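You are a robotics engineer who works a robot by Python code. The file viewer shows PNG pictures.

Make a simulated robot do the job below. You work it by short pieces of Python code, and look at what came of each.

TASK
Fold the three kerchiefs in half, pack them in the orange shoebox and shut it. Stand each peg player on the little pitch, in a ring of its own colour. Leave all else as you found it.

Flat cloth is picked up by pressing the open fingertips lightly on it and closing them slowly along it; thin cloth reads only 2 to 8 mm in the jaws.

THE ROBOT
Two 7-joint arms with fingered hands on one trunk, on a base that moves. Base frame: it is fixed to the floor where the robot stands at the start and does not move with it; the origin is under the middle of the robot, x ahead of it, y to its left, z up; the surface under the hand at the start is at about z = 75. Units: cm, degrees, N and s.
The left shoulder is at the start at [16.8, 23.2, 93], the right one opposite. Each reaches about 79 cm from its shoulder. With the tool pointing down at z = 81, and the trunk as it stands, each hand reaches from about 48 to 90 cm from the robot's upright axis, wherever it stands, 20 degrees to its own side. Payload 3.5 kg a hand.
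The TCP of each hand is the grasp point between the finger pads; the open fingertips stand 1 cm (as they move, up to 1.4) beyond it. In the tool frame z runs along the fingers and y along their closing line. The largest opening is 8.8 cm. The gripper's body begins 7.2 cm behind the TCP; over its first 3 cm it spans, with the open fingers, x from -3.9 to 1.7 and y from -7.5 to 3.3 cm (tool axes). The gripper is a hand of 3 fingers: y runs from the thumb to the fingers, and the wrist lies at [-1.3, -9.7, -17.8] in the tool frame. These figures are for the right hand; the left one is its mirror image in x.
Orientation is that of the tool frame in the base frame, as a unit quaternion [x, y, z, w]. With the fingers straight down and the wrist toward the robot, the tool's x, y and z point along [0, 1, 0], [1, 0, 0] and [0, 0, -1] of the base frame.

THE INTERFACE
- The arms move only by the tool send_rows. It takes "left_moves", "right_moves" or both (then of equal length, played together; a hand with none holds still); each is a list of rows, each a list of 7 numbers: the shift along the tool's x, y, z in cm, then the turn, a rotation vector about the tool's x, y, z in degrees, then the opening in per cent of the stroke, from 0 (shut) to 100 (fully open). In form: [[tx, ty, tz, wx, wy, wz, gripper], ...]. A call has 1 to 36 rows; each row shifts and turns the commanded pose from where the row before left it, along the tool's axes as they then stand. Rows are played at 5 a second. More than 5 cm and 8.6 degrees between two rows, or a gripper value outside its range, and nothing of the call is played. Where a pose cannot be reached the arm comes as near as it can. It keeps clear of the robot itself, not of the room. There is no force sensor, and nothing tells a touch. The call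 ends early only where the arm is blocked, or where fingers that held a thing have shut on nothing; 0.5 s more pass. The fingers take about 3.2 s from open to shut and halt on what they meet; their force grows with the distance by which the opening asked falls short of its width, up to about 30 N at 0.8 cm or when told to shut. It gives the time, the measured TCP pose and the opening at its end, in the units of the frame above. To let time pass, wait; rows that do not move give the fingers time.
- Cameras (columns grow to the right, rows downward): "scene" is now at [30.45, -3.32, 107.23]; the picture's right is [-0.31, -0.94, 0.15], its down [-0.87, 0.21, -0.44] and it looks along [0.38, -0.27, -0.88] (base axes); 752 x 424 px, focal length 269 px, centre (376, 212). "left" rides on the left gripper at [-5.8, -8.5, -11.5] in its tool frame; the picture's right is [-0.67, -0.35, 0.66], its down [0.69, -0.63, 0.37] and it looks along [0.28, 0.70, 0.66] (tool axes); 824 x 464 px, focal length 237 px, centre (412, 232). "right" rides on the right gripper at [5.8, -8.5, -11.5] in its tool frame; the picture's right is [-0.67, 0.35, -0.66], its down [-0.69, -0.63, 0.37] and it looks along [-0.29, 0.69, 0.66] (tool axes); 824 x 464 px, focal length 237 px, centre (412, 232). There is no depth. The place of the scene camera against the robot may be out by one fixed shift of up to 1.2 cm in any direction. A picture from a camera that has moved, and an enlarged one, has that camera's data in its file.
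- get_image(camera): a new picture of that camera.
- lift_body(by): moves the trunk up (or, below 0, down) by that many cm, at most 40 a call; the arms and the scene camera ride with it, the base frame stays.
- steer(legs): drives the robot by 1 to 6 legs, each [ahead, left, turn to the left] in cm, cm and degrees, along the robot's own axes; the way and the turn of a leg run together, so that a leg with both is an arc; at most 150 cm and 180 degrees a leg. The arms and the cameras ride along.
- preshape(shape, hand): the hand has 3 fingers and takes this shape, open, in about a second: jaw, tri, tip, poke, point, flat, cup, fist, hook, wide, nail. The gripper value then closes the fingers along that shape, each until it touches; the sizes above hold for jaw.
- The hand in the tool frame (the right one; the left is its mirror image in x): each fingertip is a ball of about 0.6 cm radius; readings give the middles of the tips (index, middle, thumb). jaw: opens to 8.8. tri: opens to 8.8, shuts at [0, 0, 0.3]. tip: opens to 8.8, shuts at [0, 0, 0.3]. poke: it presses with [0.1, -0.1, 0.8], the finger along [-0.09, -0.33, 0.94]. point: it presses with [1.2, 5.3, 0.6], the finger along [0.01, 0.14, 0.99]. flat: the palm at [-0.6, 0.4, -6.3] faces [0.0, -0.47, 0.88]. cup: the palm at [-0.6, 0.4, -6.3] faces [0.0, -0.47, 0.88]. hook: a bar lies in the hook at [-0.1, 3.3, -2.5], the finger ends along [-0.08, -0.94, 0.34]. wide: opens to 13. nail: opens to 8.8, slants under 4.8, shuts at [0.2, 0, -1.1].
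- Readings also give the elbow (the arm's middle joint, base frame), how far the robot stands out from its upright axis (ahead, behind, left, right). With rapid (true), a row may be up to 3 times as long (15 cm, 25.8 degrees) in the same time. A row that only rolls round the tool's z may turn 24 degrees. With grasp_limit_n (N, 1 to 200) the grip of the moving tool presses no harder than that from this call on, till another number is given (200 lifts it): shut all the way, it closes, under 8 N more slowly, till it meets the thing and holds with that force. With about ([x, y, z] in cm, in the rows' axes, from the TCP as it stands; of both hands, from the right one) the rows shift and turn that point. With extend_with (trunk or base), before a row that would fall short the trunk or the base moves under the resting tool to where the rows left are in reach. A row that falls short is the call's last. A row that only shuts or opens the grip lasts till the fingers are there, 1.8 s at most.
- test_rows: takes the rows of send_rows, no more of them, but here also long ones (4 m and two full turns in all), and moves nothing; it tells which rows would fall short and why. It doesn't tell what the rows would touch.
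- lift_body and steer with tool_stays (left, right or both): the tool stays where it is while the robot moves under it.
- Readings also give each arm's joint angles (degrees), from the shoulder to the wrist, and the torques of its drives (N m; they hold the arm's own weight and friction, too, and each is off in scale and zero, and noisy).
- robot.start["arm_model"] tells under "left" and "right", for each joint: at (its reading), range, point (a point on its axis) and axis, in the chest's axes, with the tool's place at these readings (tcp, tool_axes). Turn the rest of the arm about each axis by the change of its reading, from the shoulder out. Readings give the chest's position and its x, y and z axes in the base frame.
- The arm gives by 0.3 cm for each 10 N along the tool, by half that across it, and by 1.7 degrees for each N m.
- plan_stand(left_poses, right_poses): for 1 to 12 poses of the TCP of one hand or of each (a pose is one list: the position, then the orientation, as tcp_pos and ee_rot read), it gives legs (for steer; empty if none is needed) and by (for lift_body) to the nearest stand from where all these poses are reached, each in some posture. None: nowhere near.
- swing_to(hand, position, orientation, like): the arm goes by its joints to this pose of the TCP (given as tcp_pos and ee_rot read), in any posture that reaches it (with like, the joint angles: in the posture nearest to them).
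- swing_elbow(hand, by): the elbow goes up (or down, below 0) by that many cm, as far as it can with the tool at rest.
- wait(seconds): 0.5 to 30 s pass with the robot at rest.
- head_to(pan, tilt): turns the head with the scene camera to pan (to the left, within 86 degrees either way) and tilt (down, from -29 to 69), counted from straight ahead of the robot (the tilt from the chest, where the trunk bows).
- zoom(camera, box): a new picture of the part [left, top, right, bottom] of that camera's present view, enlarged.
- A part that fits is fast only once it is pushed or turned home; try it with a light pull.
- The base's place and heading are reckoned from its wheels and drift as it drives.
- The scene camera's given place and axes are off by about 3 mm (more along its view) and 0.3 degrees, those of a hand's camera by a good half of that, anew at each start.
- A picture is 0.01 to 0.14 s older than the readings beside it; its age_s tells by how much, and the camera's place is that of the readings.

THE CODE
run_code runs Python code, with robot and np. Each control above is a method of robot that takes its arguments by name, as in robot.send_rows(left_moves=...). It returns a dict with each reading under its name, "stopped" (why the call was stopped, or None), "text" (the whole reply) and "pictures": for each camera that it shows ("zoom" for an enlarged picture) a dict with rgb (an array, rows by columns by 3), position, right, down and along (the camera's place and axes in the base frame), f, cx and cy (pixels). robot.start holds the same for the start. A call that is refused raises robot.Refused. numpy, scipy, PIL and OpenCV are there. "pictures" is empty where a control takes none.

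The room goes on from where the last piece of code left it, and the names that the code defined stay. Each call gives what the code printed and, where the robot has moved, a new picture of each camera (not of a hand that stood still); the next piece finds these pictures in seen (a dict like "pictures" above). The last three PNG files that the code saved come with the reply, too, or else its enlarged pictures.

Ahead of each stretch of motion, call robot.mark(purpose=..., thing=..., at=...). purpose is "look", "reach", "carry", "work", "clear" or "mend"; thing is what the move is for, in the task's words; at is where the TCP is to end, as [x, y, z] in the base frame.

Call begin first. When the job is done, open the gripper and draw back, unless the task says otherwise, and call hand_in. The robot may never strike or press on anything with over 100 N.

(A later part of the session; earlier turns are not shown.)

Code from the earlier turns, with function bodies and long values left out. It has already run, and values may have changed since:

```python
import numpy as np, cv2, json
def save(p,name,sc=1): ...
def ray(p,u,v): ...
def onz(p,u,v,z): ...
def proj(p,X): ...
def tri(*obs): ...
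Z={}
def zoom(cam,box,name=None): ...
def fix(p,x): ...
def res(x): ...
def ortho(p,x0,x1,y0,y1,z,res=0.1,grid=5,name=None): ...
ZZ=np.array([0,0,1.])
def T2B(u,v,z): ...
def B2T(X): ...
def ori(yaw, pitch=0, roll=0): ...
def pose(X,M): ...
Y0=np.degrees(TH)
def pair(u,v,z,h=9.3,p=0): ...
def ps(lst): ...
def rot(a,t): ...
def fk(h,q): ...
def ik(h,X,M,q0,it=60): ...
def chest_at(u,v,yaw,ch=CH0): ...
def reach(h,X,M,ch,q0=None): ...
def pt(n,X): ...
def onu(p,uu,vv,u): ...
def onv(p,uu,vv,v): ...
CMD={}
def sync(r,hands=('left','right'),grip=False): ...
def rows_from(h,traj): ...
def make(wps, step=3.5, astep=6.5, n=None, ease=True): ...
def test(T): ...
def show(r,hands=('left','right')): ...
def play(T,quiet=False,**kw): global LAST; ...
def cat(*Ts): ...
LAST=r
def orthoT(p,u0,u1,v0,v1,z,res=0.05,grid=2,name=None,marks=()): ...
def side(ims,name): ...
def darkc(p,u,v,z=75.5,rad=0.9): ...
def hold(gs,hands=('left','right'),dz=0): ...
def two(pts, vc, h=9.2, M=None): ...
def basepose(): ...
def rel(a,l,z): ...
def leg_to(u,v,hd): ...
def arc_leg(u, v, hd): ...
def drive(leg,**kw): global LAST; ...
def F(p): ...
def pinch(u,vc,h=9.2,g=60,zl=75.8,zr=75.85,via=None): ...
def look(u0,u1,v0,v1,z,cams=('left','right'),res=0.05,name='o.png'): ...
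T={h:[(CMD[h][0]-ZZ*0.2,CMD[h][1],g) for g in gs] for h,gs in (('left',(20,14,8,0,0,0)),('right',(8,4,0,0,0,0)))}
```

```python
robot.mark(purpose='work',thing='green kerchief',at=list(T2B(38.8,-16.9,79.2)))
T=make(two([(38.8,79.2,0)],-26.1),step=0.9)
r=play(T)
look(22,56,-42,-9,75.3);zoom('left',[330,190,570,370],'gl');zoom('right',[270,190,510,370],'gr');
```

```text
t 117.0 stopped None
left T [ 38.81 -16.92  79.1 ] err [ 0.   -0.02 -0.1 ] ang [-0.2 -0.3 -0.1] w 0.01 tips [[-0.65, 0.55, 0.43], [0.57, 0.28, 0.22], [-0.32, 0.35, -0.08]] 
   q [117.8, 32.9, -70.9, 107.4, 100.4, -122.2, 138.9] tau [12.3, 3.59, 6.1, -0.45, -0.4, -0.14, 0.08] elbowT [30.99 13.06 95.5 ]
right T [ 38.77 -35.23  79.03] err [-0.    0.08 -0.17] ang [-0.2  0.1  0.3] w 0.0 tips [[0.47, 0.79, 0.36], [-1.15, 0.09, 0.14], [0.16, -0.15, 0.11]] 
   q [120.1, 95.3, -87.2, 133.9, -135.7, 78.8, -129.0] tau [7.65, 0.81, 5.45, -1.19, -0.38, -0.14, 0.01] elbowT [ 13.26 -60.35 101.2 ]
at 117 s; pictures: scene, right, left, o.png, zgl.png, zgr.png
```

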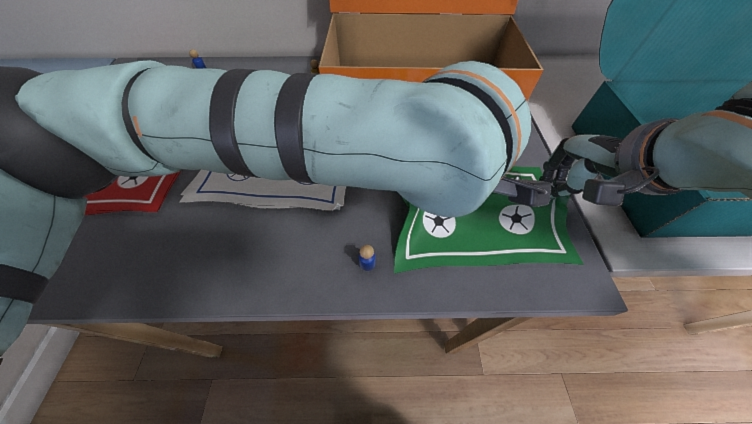

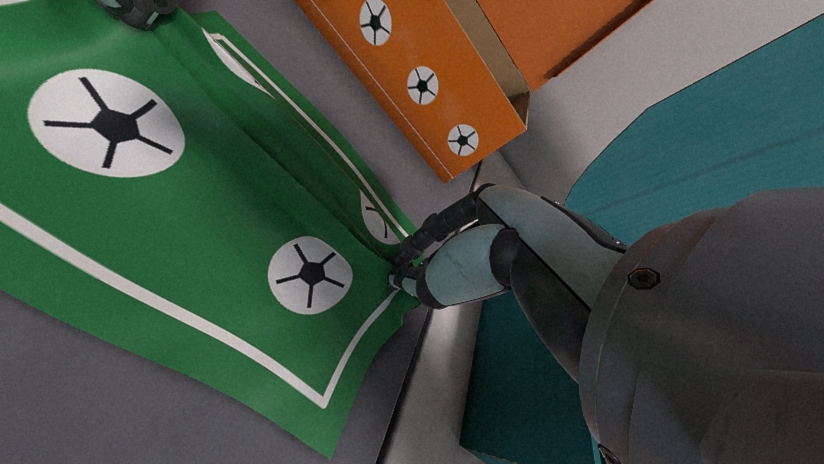

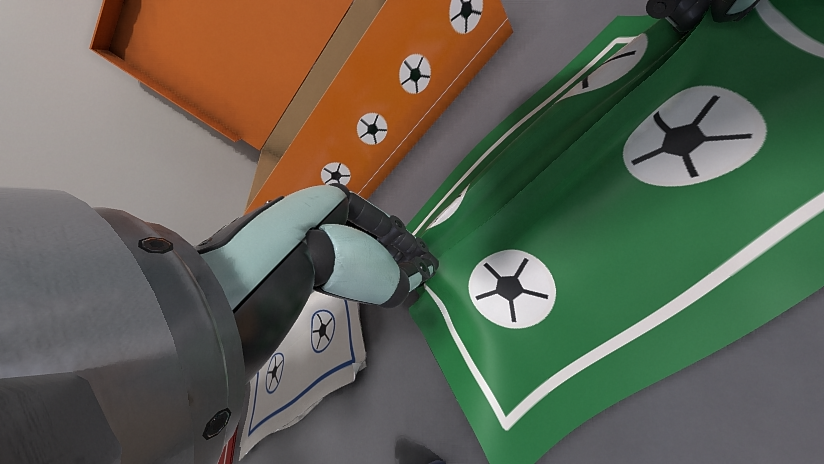

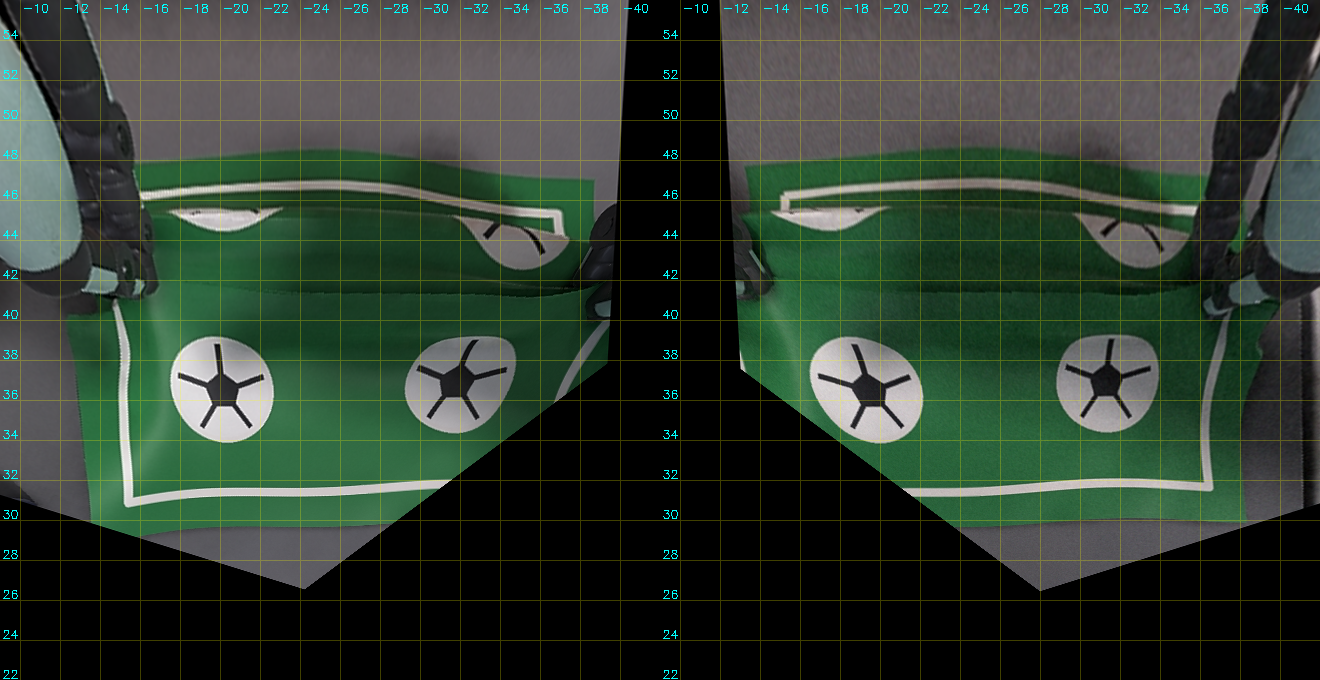

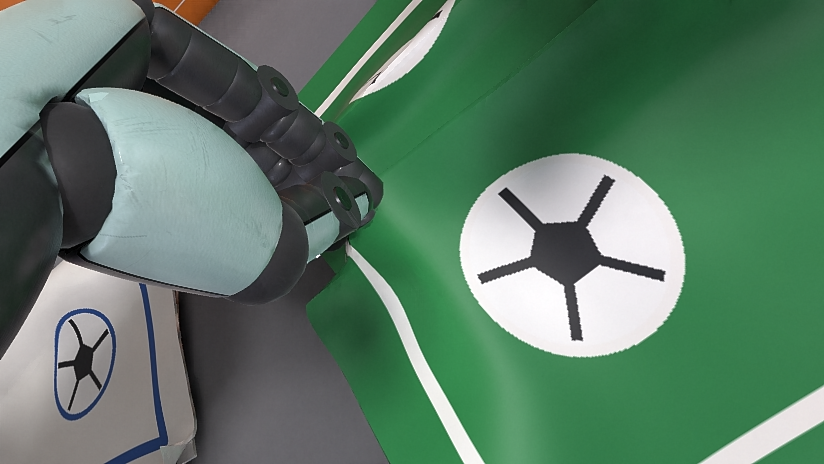

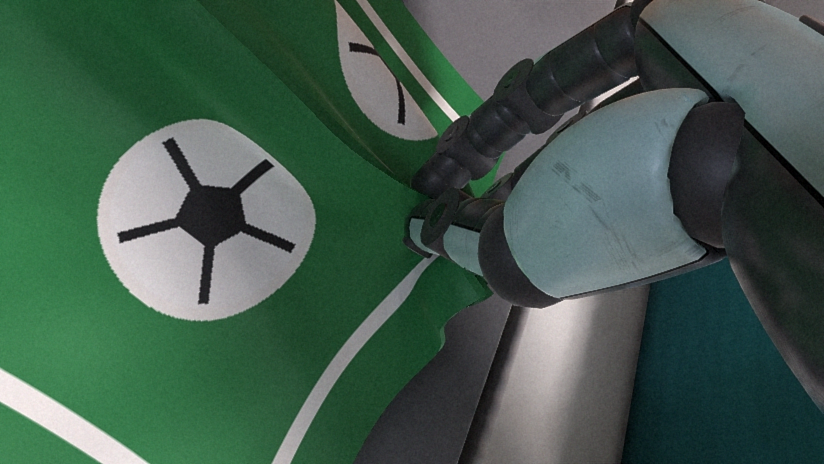

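```python
robot.mark(purpose='work',thing='green kerchief',at=list(T2B(37,-17.6,90)))
T=make(two([(38,85,0),(37,90,0)],-26.8),step=1.4)
rt=test(T)
if 'every row' in rt['text']: r=play(T)
zoom('scene',[370,90,690,290],'g');zoom('right',[200,170,510,440],'gr');
```

```text
every row is in reach
left fingertips at the last pose, as now bent (base frame): [[28.9, -30.1, 89.5], [29.0, -28.8, 89.7], [28.7, -29.7, 90.0]]
right fingertips at the last pose, as now bent (base frame): [[23.2, -46.3, 89.6], [21.9, -47.6, 89.8], [22.1, -46.4, 89.8]]
t 119.5 stopped None
left T [ 36.97 -17.62  89.88] err [-0.04 -0.01 -0.12] ang [-0.2 -0.1 -0.1] w 0.01 tips [[-0.65, 0.55, 0.43], [0.57, 0.28, 0.22], [-0.32, 0.35, -0.08]] 
   q [132.7, 34.8, -67.8, 103.1, 118.2, -126.5, 139.2] tau [12.47, 4.48, 5.96, -1.71, -0.3, -0.16, 0.07] elbowT [ 29.09  12.15 103.8 ]
right T [ 37.06 -35.93  89.79] err [ 0.08  0.04 -0.21] ang [-0.3  0.1  0.2] w 0.0 tips [[0.47, 0.79, 0.36], [-1.15, 0.09, 0.14], [0.16, -0.15, 0.11]] 
   q [132.0, 98.8, -78.4, 129.9, -122.4, 93.6, -145.5] tau [7.37, -0.23, 5.35, -1.87, -0.32, -0.16, -0.02] elbowT [ 10.9  -60.58 103.6 ]
at 120 s; pictures: scene, right, left, zg.png, zgr.png
```

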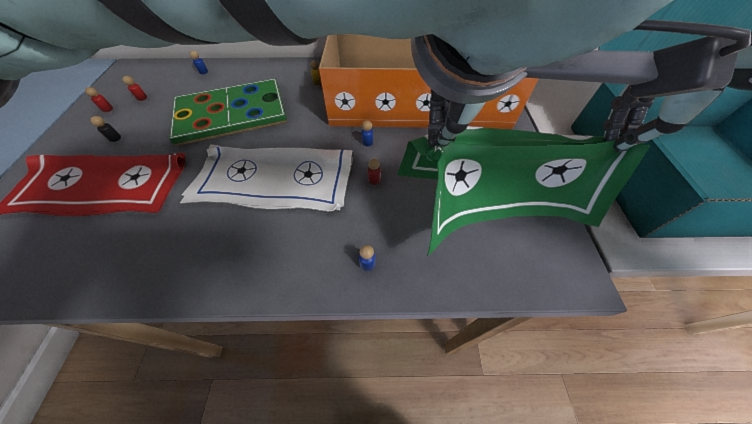

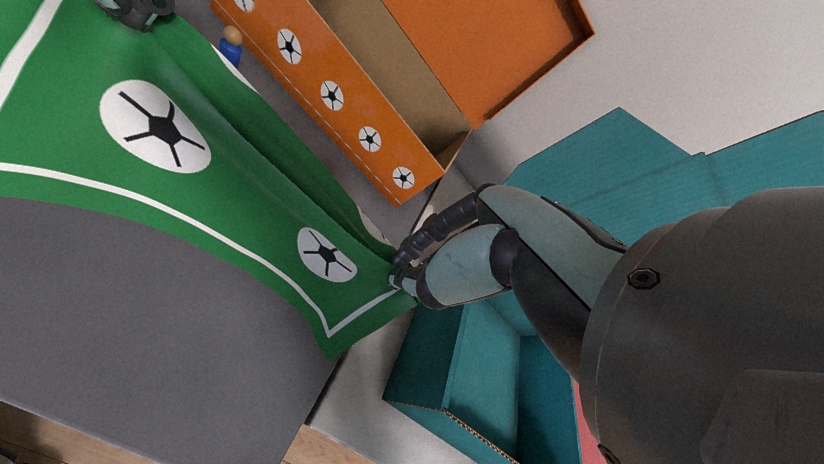

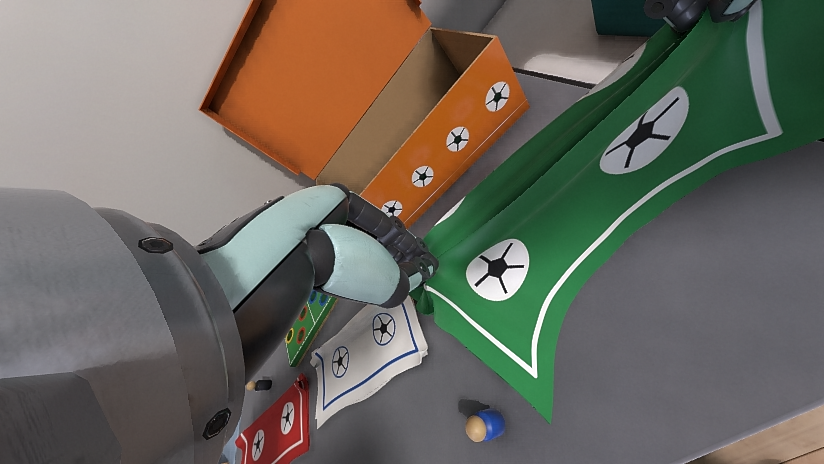

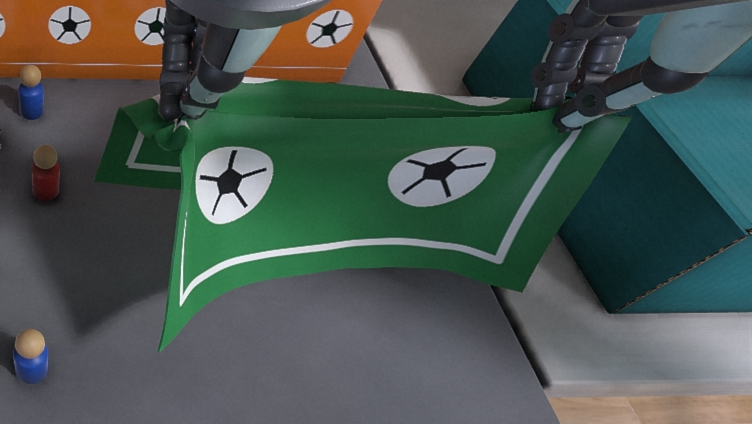

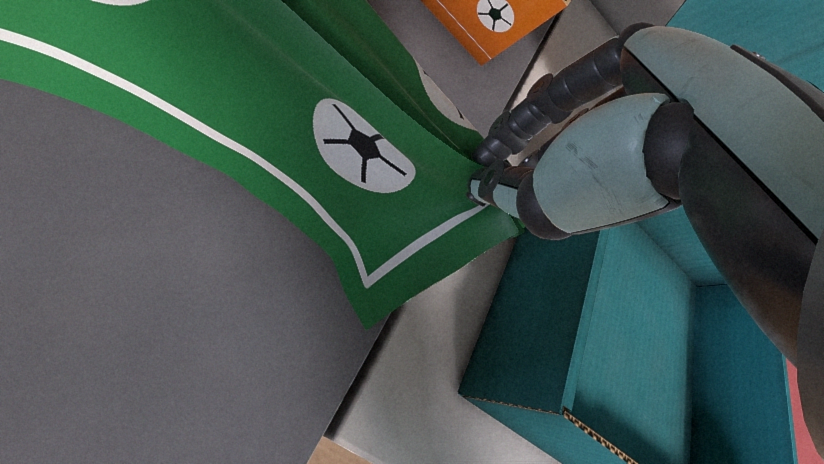

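```python
g=F(Z['g']);L=seen['left'];Rr=seen['right']
pt('nearL',tri((g,160,352),(L,551,423)))
pt('nearR',tri((g,523,292),(Z['gr'],367,329),(L,815,140)))
pt('near blue L',tri((g,182,304),(L,535,376)));pt('near blue R',tri((g,500,262),(Z['gr'],367,286),(L,775,133)))
for u in (40,41,42,43,44): print(u,'farL',B2T(onu(g,96,181,u)),'blue',B2T(onu(g,129,164,u)),'far mid',B2T(onu(g,180,189,u)))
zoom('scene',[380,100,500,200],'g2');zoom('left',[380,200,520,340],'gl');
```

```text
nearL [ 28.19 -16.98  82.06] [0.03, 0.03]
nearR [ 32.89 -38.45  80.11] [0.31, 0.03, 0.3]
near blue L [ 30.38 -18.15  83.15] [0.06, 0.06]
near blue R [ 33.93 -36.82  81.74] [0.11, 0.09, 0.08]
40 farL [ 40.   -14.34  81.54] blue [ 40.   -16.23  83.09] far mid [ 40.   -19.75  80.78]
41 farL [ 41.   -14.47  80.41] blue [ 41.   -16.44  82.01] far mid [ 41.   -20.1   79.61]
42 farL [ 42.   -14.59  79.27] blue [ 42.   -16.64  80.94] far mid [ 42.   -20.45  78.44]
43 farL [ 43.   -14.71  78.13] blue [ 43.   -16.84  79.86] far mid [ 43.   -20.8   77.27]
44 farL [ 44.   -14.84  76.99] blue [ 44.   -17.04  78.79] far mid [ 44.   -21.15  76.09]
at 120 s; pictures: zg2.png, zgl.png
```

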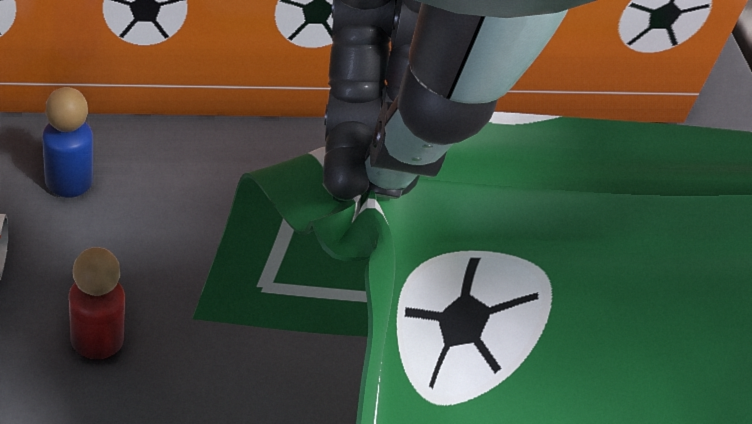

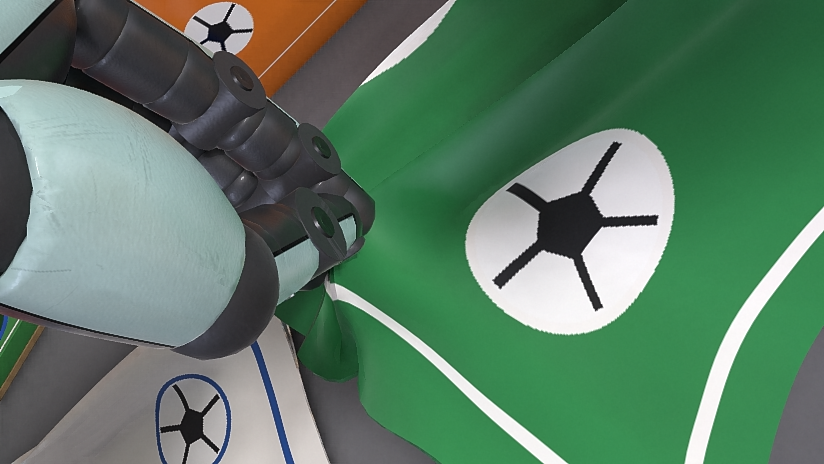

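```python
robot.mark(purpose='work',thing='green kerchief',at=list(T2B(49.8,-17.6,76.7)))
T=make(two([(33.5,88.6,0),(33.3,87.2,0),(36,85.8,0),(42,84.3,0),(46.3,81.2,0),(49.8,76.7,0)],-26.8),step=1.2)
rt=test(T)
if 'every row' in rt['text']: 
    r=play(T)
    zoom('scene',[370,120,620,260],'g');look(32,58,-43,-9,75.6,res=0.06);
```

```text
every row is in reach
left fingertips at the last pose, as now bent (base frame): [[41.0, -34.5, 76.2], [41.1, -33.3, 76.4], [40.8, -34.1, 76.7]]
right fingertips at the last pose, as now bent (base frame): [[35.2, -50.8, 76.3], [34.0, -52.1, 76.5], [34.1, -50.8, 76.5]]
t 125.4 stopped None
left T [ 49.79 -17.59  76.66] err [-0.    0.01 -0.04] ang [-0.  -0.2 -0.1] w 0.01 tips [[-0.65, 0.55, 0.43], [0.57, 0.28, 0.22], [-0.32, 0.35, -0.08]] 
   q [110.8, 26.7, -65.2, 82.0, 83.1, -108.4, 110.7] tau [13.47, 3.49, 5.79, 0.05, -0.48, -0.01, 0.05] elbowT [31.   11.04 91.2 ]
right T [ 49.78 -35.9   76.57] err [ 0.01  0.1  -0.13] ang [-0.3  0.1  0.3] w 0.0 tips [[0.47, 0.79, 0.36], [-1.15, 0.09, 0.14], [0.16, -0.15, 0.11]] 
   q [116.3, 81.7, -89.1, 108.3, -131.4, 68.6, -136.4] tau [10.35, 3.27, 6.14, -0.61, -0.33, -0.15, 0.03] elbowT [ 19.35 -56.92  99.5 ]
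at 125 s; pictures: scene, right, left, zg.png, o.png
```

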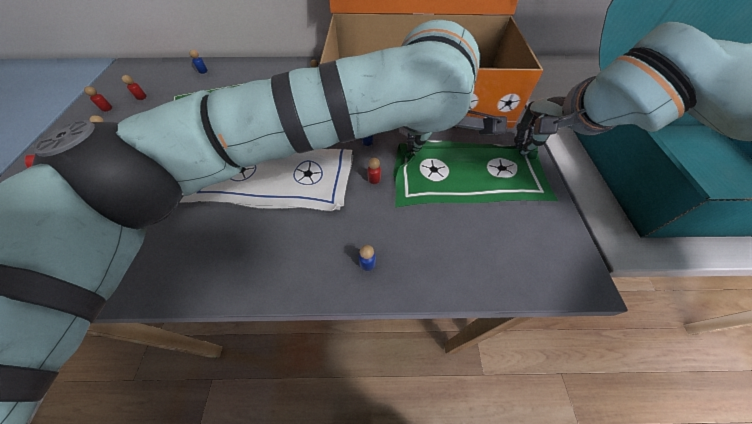

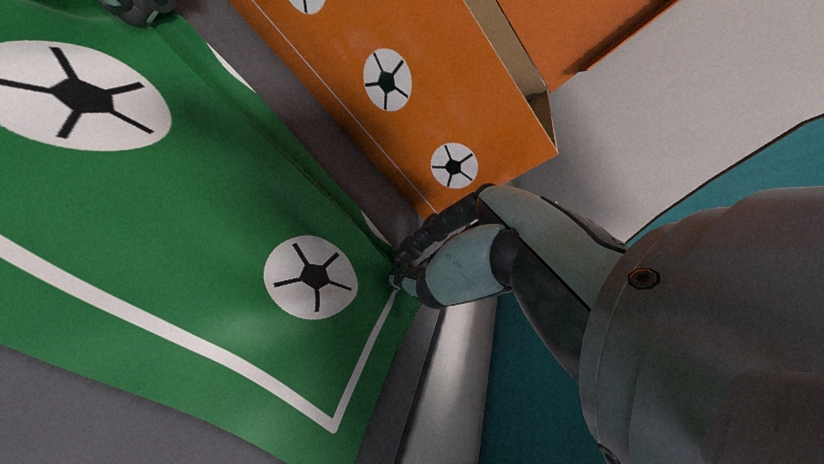

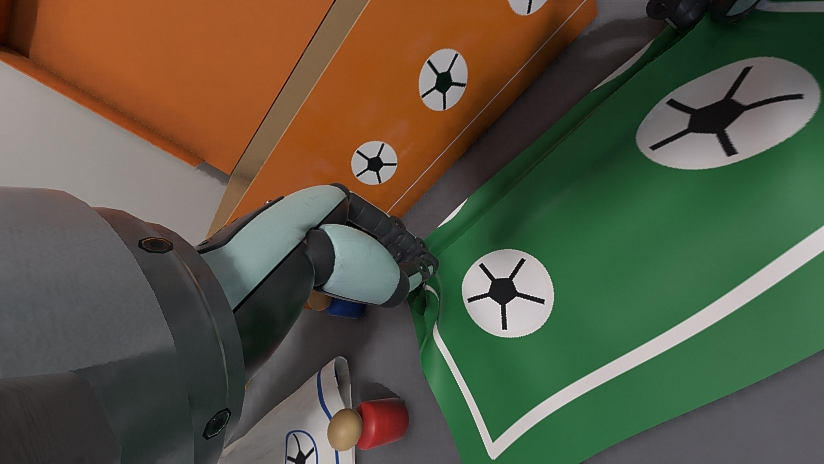

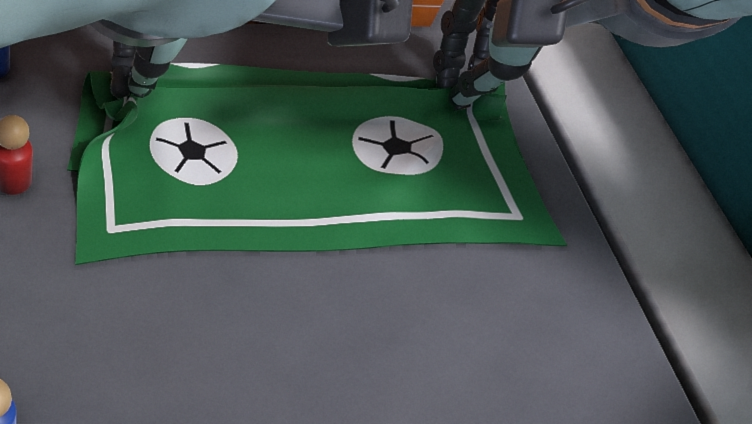

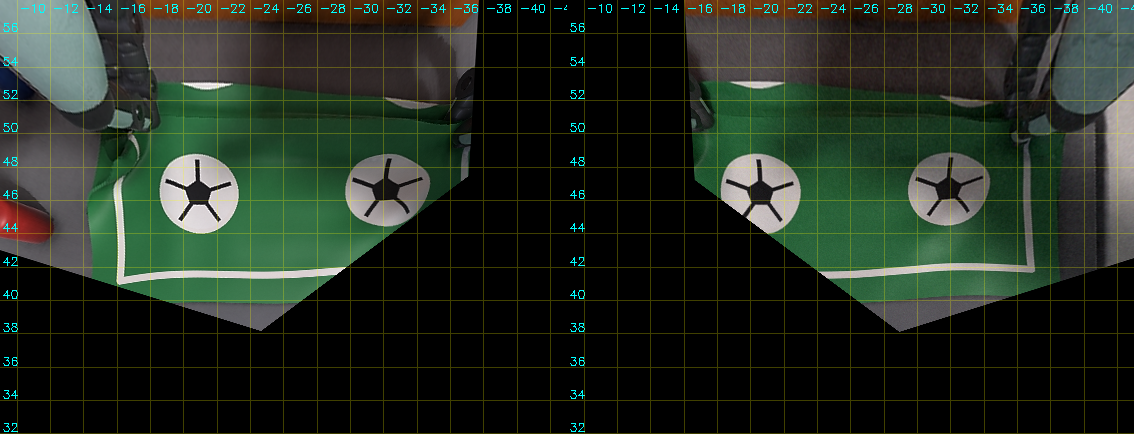

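```python
robot.mark(purpose='mend',thing='green kerchief',at=list(T2B(49.8,-17.6,76.7)))
T=make(two([(46,82,0),(41,87,0),(35,87.3,0),(33,85.6,0),(33.6,83.8,0),(36.5,82.2,0),(42,80.6,0),(47,78.4,0),(49.8,76.7,0)],-26.8),step=1.3)
rt=test(T)
if 'every row' in rt['text']: 
    r=play(T)
    zoom('scene',[370,120,620,260],'g');look(32,58,-43,-9,75.6,res=0.06);
```

```text
every row is in reach
left fingertips at the last pose, as now bent (base frame): [[41.0, -34.5, 76.2], [41.1, -33.3, 76.4], [40.8, -34.1, 76.7]]
right fingertips at the last pose, as now bent (base frame): [[35.2, -50.8, 76.3], [34.0, -52.1, 76.5], [34.1, -50.8, 76.5]]
t 132.9 stopped None
left T [ 49.78 -17.58  76.66] err [-0.01  0.02 -0.04] ang [ 0.2 -0.  -0.1] w 0.0 tips [[-0.65, 0.55, 0.43], [0.6, 0.21, 0.08], [-0.32, 0.35, -0.08]] 
   q [111.0, 26.7, -65.2, 81.8, 83.6, -108.5, 110.7] tau [13.38, 4.25, 5.5, 0.19, -0.47, -0.04, 0.04] elbowT [31.03 10.95 91.2 ]
right T [ 49.86 -35.92  76.52] err [ 0.08  0.05 -0.18] ang [-0.3  0.2  0.3] w 0.0 tips [[0.47, 0.79, 0.36], [-1.15, 0.09, 0.14], [0.16, -0.15, 0.11]] 
   q [116.3, 81.7, -89.1, 108.1, -131.3, 68.6, -136.5] tau [10.59, 3.47, 6.23, -0.55, -0.37, -0.11, -0.01] elbowT [ 19.44 -56.89  99.5 ]
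at 133 s; pictures: scene, zg.png, o.png
```

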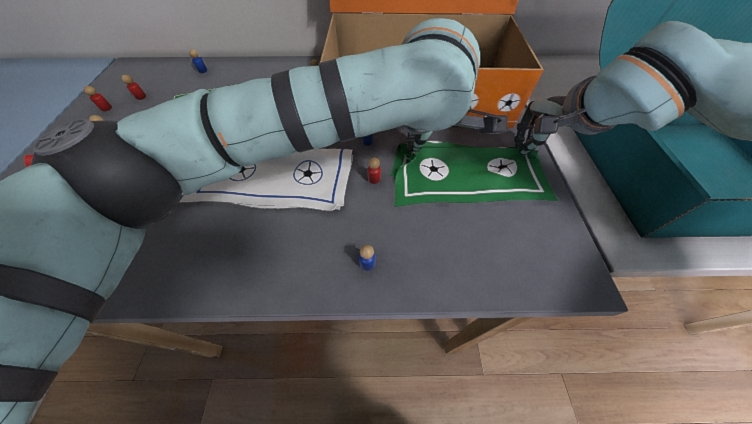

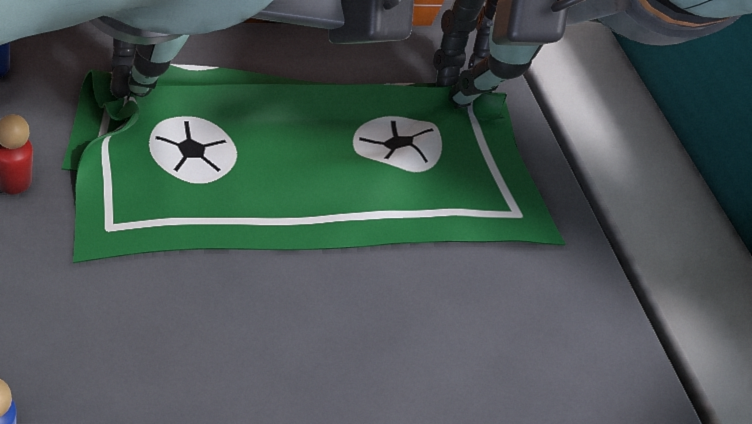

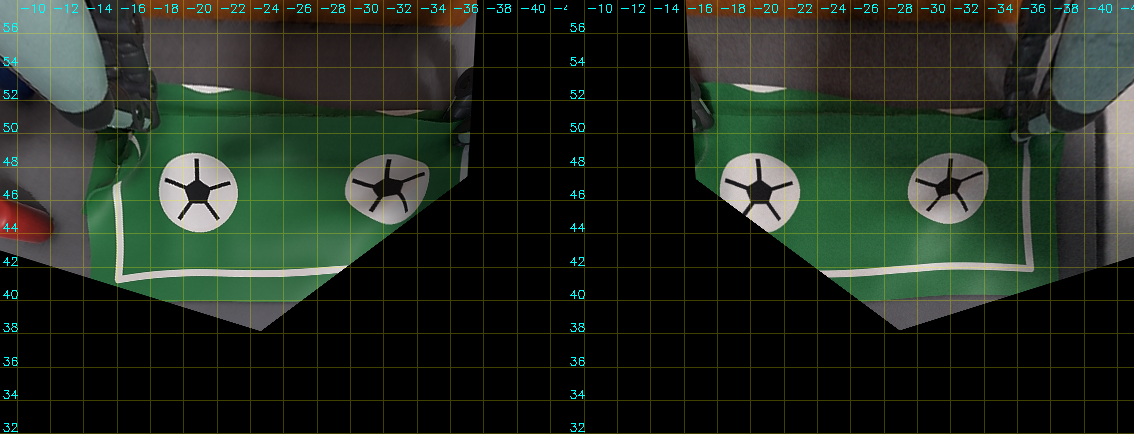

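```python
for p in (-50,-40):
    T=make(two([(46,82,0,-6),(40,87.5,0,p*0.5),(33,87.7,0,p),(31,86.3,0,p),(34,84.4,0,p),(39,82.3,0,p),(43.5,79.6,0,p),(46,77.6,0,p)],-26.8),step=1.5,astep=6)
    print(p,len(T['left']));rt=test(T)
    ch=(np.array(LAST['chest position']),np.array(LAST['chest axes']).T)
    for h in('left','right'):
        q=LAST[h+'_joint angles']
        for i,(X,M,g_) in enumerate(T[h]):
            q,e,P=reach(h,X,M,ch,q)
            if i%6==5 or i==len(T[h])-1: print(h,i,q.round(0),round(e,2),'elbow',B2T(P[3]).round(0),'wrist',B2T(P[5]).round(0))
```

```text
-50 30
left hand would fall short: row 29, 30 (row 29: the arm is stretched; short by 0.7 cm and 0.0 degrees; no clear posture reaches the last pose from here; it does with the base 10.0 cm ahead and 0.0 to the left; it does with the tool turned by [-10.0, -8.0, 8.0] degrees about the base axes; with extend_with the robot looks for a place from which the rows are in reach)
right hand would fall short: row 15, 16, 21, 22, 23, 24, 25, 26, 27, 28, 29 (row 15: joint 7 at its end (1 is at the shoulder); short by 1.0 cm and 4.0 degrees; another posture of the arm reaches the last pose; with extend_with the robot looks for a place from which the rows are in reach)
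left fingertips at the last pose, as now bent (base frame): [[36.9, -33.0, 76.8], [37.3, -31.9, 77.3], [37.2, -32.8, 77.4]]
right fingertips at the last pose, as now bent (base frame): [[31.2, -49.3, 76.7], [30.3, -50.7, 77.3], [30.6, -49.5, 77.6]]
left 5 [ 118.   28.  -63.   83.  104. -119.  116.] 0.0 elbow [31. 11. 95.] wrist [ 38. -16. 102.]
left 11 [ 127.   29.  -65.   75.  140. -129.  122.] 0.0 elbow [ 30.  10. 100.] wrist [ 39. -16. 108.]
left 17 [ 125.   30.  -68.   80.  158. -128.  127.] 0.01 elbow [30. 11. 99.] wrist [ 39. -16. 105.]
left 23 [ 122.   21.  -67.   54.  151. -134.  112.] 0.0 elbow [30.  7. 96.] wrist [ 47. -16. 101.]
left 29 [ 119.    2.  -23.   16.  101. -141.   90.] 0.72 elbow [27. -3. 96.] wrist [ 53. -16.  97.]
right 5 [ 125.   85.  -88.  109. -119.   83. -149.] 0.0 elbow [ 18. -57. 102.] wrist [ 38. -37. 102.]
right 11 [ 135.   83.  -91.  102. -107.  109. -168.] 0.0 elbow [ 18. -56. 105.] wrist [ 39. -37. 108.]
right 17 [ 151.   82. -116.  107.  -90.  109. -170.] 0.43 elbow [ 17. -55. 108.] wrist [ 38. -37. 105.]
right 23 [ 137.   75. -107.   91.  -96.  106. -170.] 2.82 elbow [ 21. -52. 108.] wrist [ 45. -38. 101.]
right 29 [ 130.   68. -107.   78.  -96.   99. -170.] 4.87 elbow [ 24. -49. 105.] wrist [ 50. -39.  98.]
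-40 30
right hand would fall short: row 27, 28, 29 (row 27: joint 7 at its end (1 is at the shoulder); short by 1.5 cm and 1.0 degrees; another posture of the arm reaches the last pose; with extend_with the robot looks for a place from which the rows are in reach)
left fingertips at the last pose, as now bent (base frame): [[37.0, -33.1, 76.8], [37.3, -31.9, 77.3], [37.2, -32.8, 77.4]]
right fingertips at the last pose, as now bent (base frame): [[31.3, -49.4, 76.7], [30.3, -50.7, 77.3], [30.5, -49.5, 77.5]]
left 5 [ 118.   29.  -63.   83.  104. -119.  117.] 0.0 elbow [31. 11. 95.] wrist [ 38. -16. 102.]
left 11 [ 127.   30.  -65.   81.  134. -127.  124.] 0.0 elbow [ 30.  11. 100.] wrist [ 37. -16. 108.]
left 17 [ 126.   32.  -67.   87.  149. -125.  130.] 0.01 elbow [ 30.  11. 100.] wrist [ 35. -16. 106.]
left 23 [ 120.   25.  -65.   66.  139. -129.  115.] 0.0 elbow [31.  9. 96.] wrist [ 44. -16. 102.]
left 29 [ 118.   15.  -61.   41.  126. -126.   96.] 0.02 elbow [30.  4. 94.] wrist [ 50. -16.  97.]
right 5 [ 125.   85.  -88.  110. -120.   82. -148.] 0.0 elbow [ 18. -57. 102.] wrist [ 38. -37. 102.]
right 11 [ 135.   86.  -89.  108. -109.  104. -163.] 0.0 elbow [ 17. -57. 105.] wrist [ 37. -37. 108.]
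right 17 [ 134.   89.  -91.  114. -103.  113. -165.] 0.01 elbow [ 16. -58. 104.] wrist [ 35. -37. 106.]
right 23 [ 144.   75. -117.   95.  -90.   95. -170.] 0.11 elbow [ 20. -53. 107.] wrist [ 44. -37. 102.]
right 29 [ 131.   69. -107.   81.  -96.   93. -170.] 1.89 elbow [ 24. -50. 106.] wrist [ 49. -38.  98.]
at 133 s; pictures: scene
```

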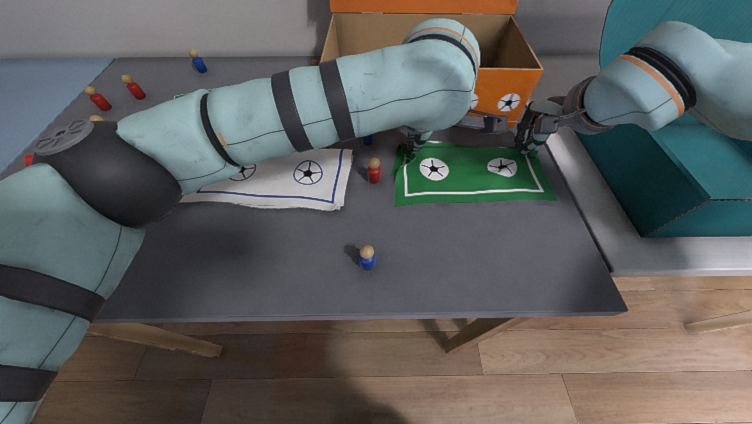

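```python
for p,ue in ((-42,43),(-39,43),(-36,43)):
    T=make(two([(46,82,0,-6),(39,87.5,0,p*0.5),(31,87.7,0,p),(28.5,86.3,0,p),(31,84.4,0,p),(36,82.3,0,p),(40.5,79.6,0,p),(ue,77.3,0,p)],-26.8),step=1.4,astep=6)
    print(p,len(T['left']));rt=test(T)
    if 'every row' in rt['text']: break
if 'every row' in rt['text']:
    robot.mark(purpose='mend',thing='green kerchief',at=list(T2B(ue,-17.6,77.3)))
    r=play(T)
    zoom('scene',[370,140,640,290],'g');look(26,52,-43,-9,75.6,res=0.06);
```

```text
-42 34
right hand would fall short: row 33 (row 33: joint 7 at its end (1 is at the shoulder); short by 0.5 cm and 0.0 degrees; another posture of the arm reaches the last pose; with extend_with the robot looks for a place from which the rows are in reach)
left fingertips at the last pose, as now bent (base frame): [[34.2, -32.0, 76.5], [34.5, -30.9, 77.0], [34.4, -31.8, 77.1]]
right fingertips at the last pose, as now bent (base frame): [[28.4, -48.3, 76.4], [27.5, -49.7, 77.0], [27.7, -48.5, 77.2]]
-39 34
every row is in reach
left fingertips at the last pose, as now bent (base frame): [[34.2, -32.0, 76.5], [34.5, -30.9, 77.0], [34.4, -31.8, 77.1]]
right fingertips at the last pose, as now bent (base frame): [[28.5, -48.3, 76.4], [27.5, -49.7, 77.0], [27.7, -48.5, 77.2]]
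t 140.0 stopped None
left T [ 42.98 -17.58  77.25] err [-0.01  0.03 -0.05] ang [-0.3  0.1  0.3] w 0.0 tips [[-0.65, 0.55, 0.43], [0.6, 0.21, 0.08], [-0.32, 0.35, -0.08]] 
   q [115.8, 21.8, -63.8, 60.5, 129.4, -124.0, 106.9] tau [13.66, 4.63, 4.7, 0.53, -0.22, 0.04, 0.05] elbowT [30.69  7.83 93.3 ]
right T [ 43.01 -35.94  77.12] err [ 0.03  0.05 -0.18] ang [-0.   0.  -0.1] w 0.0 tips [[0.47, 0.79, 0.36], [-1.15, 0.09, 0.14], [0.16, -0.15, 0.11]] 
   q [122.4, 73.0, -93.8, 89.5, -104.2, 100.3, -170.6] tau [12.28, 2.98, 6.04, -0.79, -0.17, -0.02, -0.02] elbowT [ 22.62 -53.37 100.8 ]
at 140 s; pictures: scene, right, left, zg.png, o.png
```

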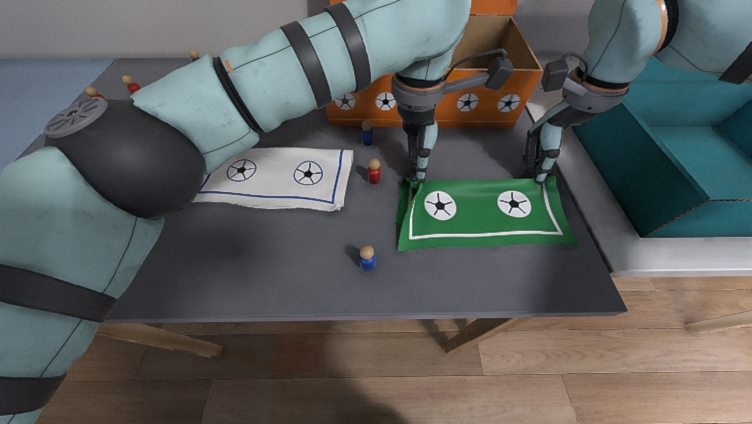

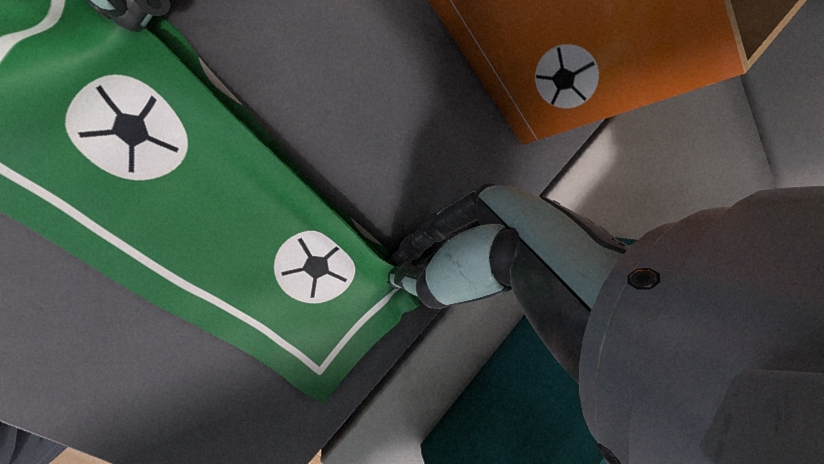

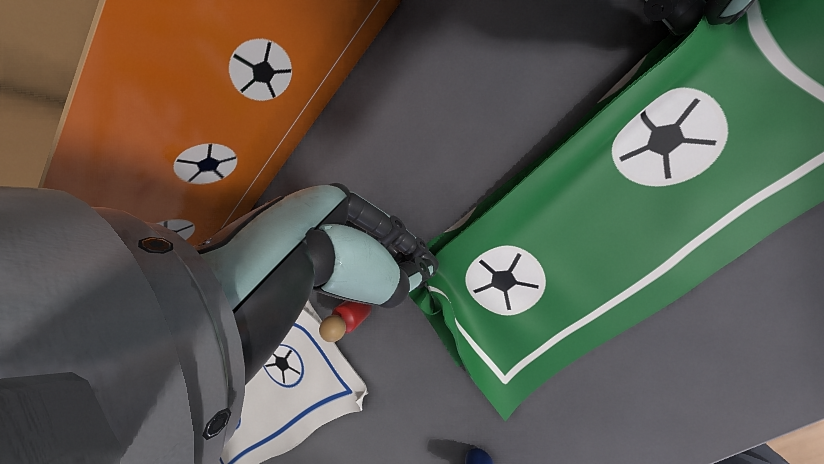

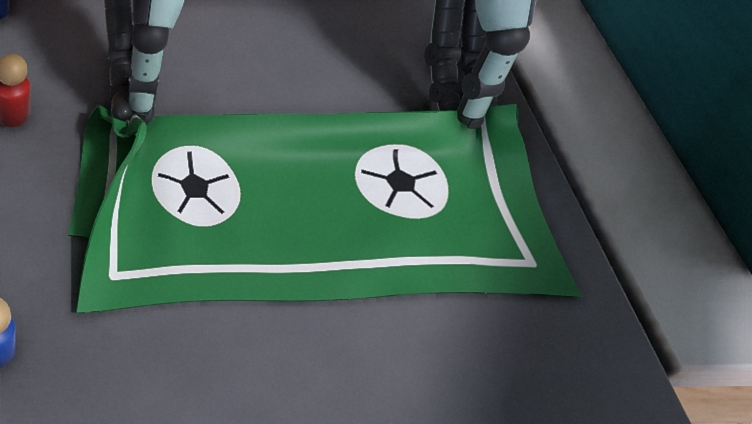

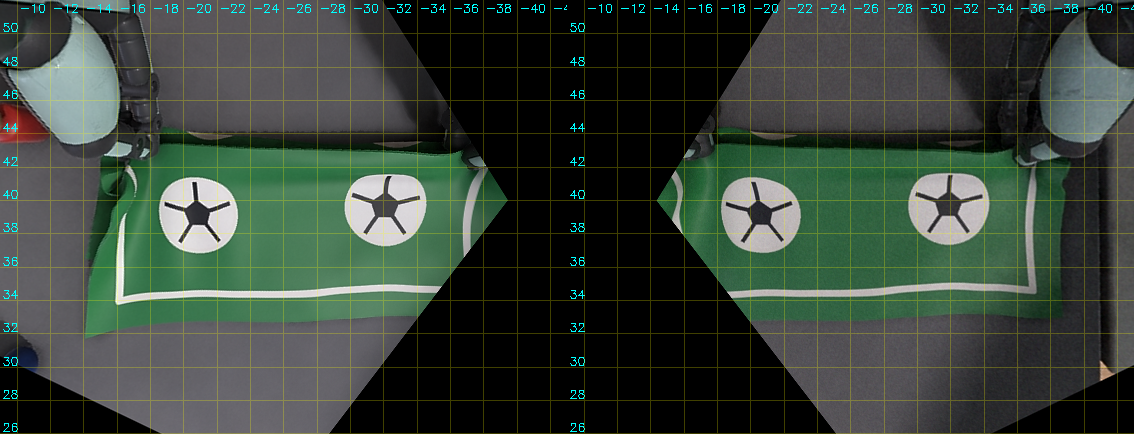

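```python
robot.mark(purpose='mend',thing='green kerchief',at=list(T2B(35.5,-17.6,79.5)))
T=cat(make(two([(43.6,77.7,26,-36)],-26.8),n=5,ease=False),make(two([(43.5,80.5,30,-27),(39,81.5,30,-12),(35.0,79.5,30,0)],-26.8),step=1.6,astep=5))
rt=test(T)
if 'every row' in rt['text']:
    r=play(T)
    look(26,52,-43,-9,75.5,res=0.06);zoom('scene',[370,140,640,290],'g');
```

```text
every row is in reach
left fingertips at the last pose, as now bent (base frame): [[27.1, -29.4, 79.0], [27.1, -28.1, 79.3], [26.9, -29.0, 79.5]]
right fingertips at the last pose, as now bent (base frame): [[21.3, -45.7, 79.1], [20.1, -46.9, 79.3], [20.2, -45.7, 79.3]]
t 144.2 stopped None
left T [ 34.94 -17.57  79.38] err [-0.05  0.05 -0.12] ang [-0.3 -0.2 -0.1] w 2.67 tips [[-0.55, 1.85, 0.36], [0.92, 1.88, 0.27], [0.06, -1.92, 0.25]] 
   q [122.7, 32.1, -74.4, 112.9, 105.5, -123.1, 148.2] tau [12.4, 3.28, 5.83, -0.78, -0.39, -0.19, 0.09] elbowT [30.65 11.98 97.8 ]
right T [ 35.01 -35.9   79.33] err [ 0.04  0.09 -0.17] ang [ 0.  -0.3 -0.1] w 2.52 tips [[0.5, 1.9, 0.32], [-0.85, 1.89, 0.37], [-0.04, -1.94, 0.22]] 
   q [123.4, 101.5, -89.7, 141.8, -135.8, 79.6, -126.9] tau [6.82, 0.04, 5.17, -1.14, -0.22, -0.15, -0.06] elbowT [ 10.17 -61.49 101.6 ]
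at 144 s; pictures: scene, right, left, o.png, zg.png
```

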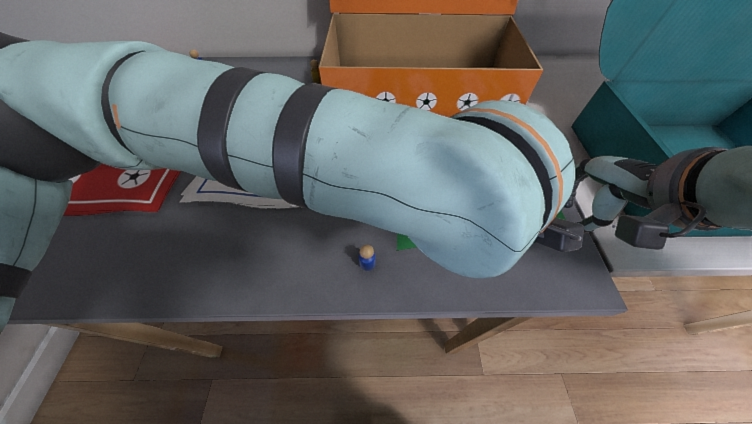

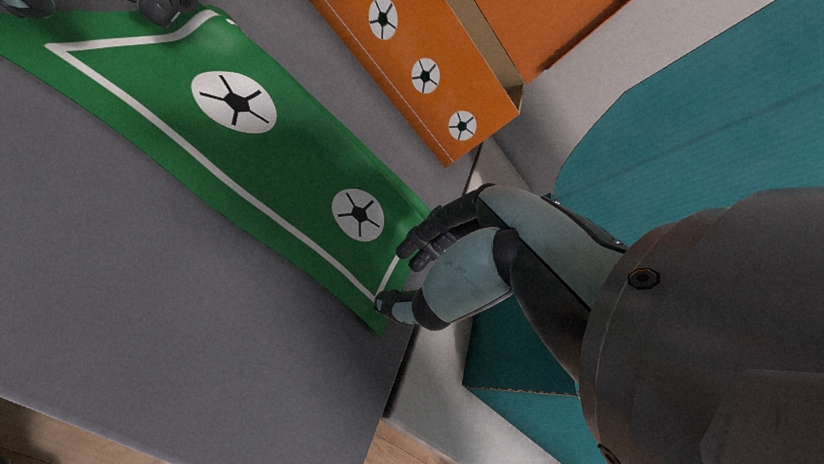

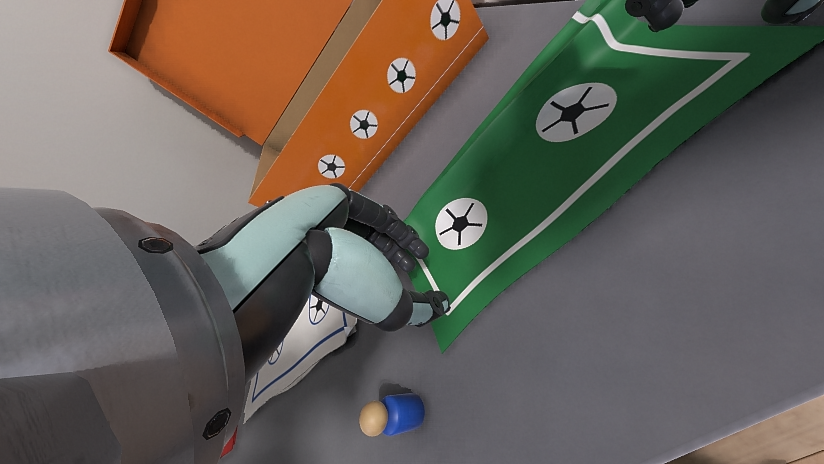

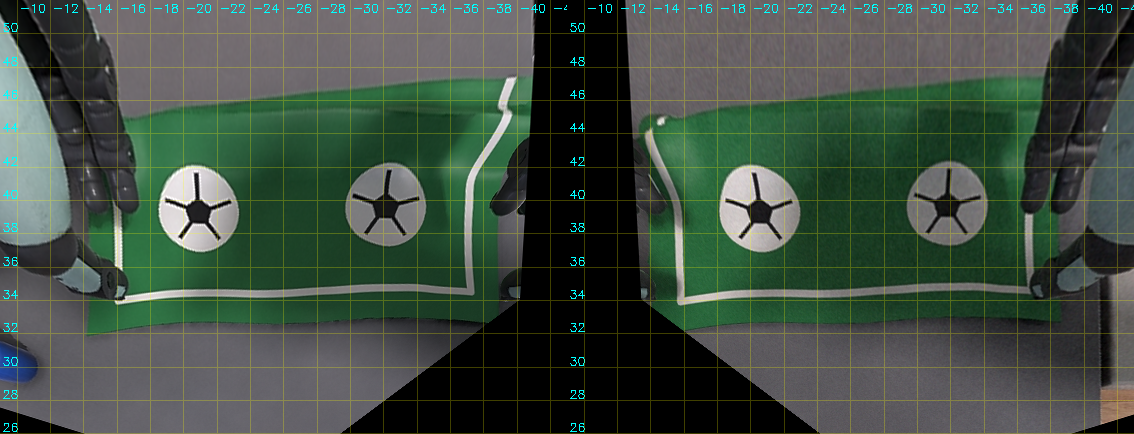

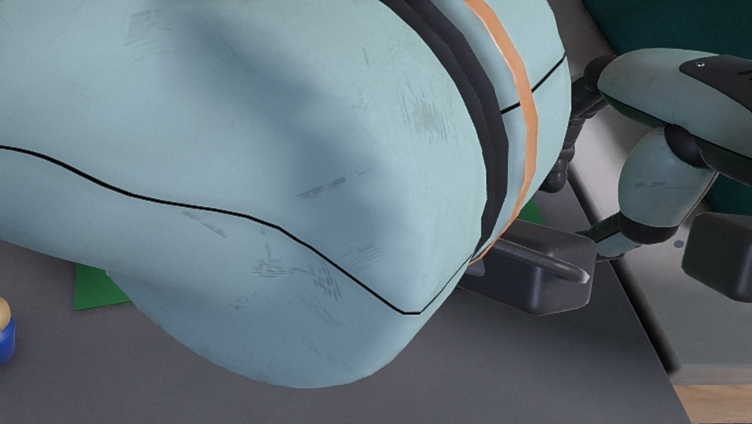

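```python
zoom('left',[530,0,680,90],'gl');zoom('right',[160,0,300,80],'gr');zoom('left',[370,200,500,360],'g2')
L=seen['left'];Rr=seen['right']
pt('crest L end',tri((L,415,240),(Rr,214,12)))
print('bottom-left corner earlier', 36.3)
```

```text
crest L end [ 38.84 -18.14  79.3 ] [0.63, 0.63]
bottom-left corner earlier 36.3
at 144 s; pictures: zgl.png, zgr.png, zg2.png
```

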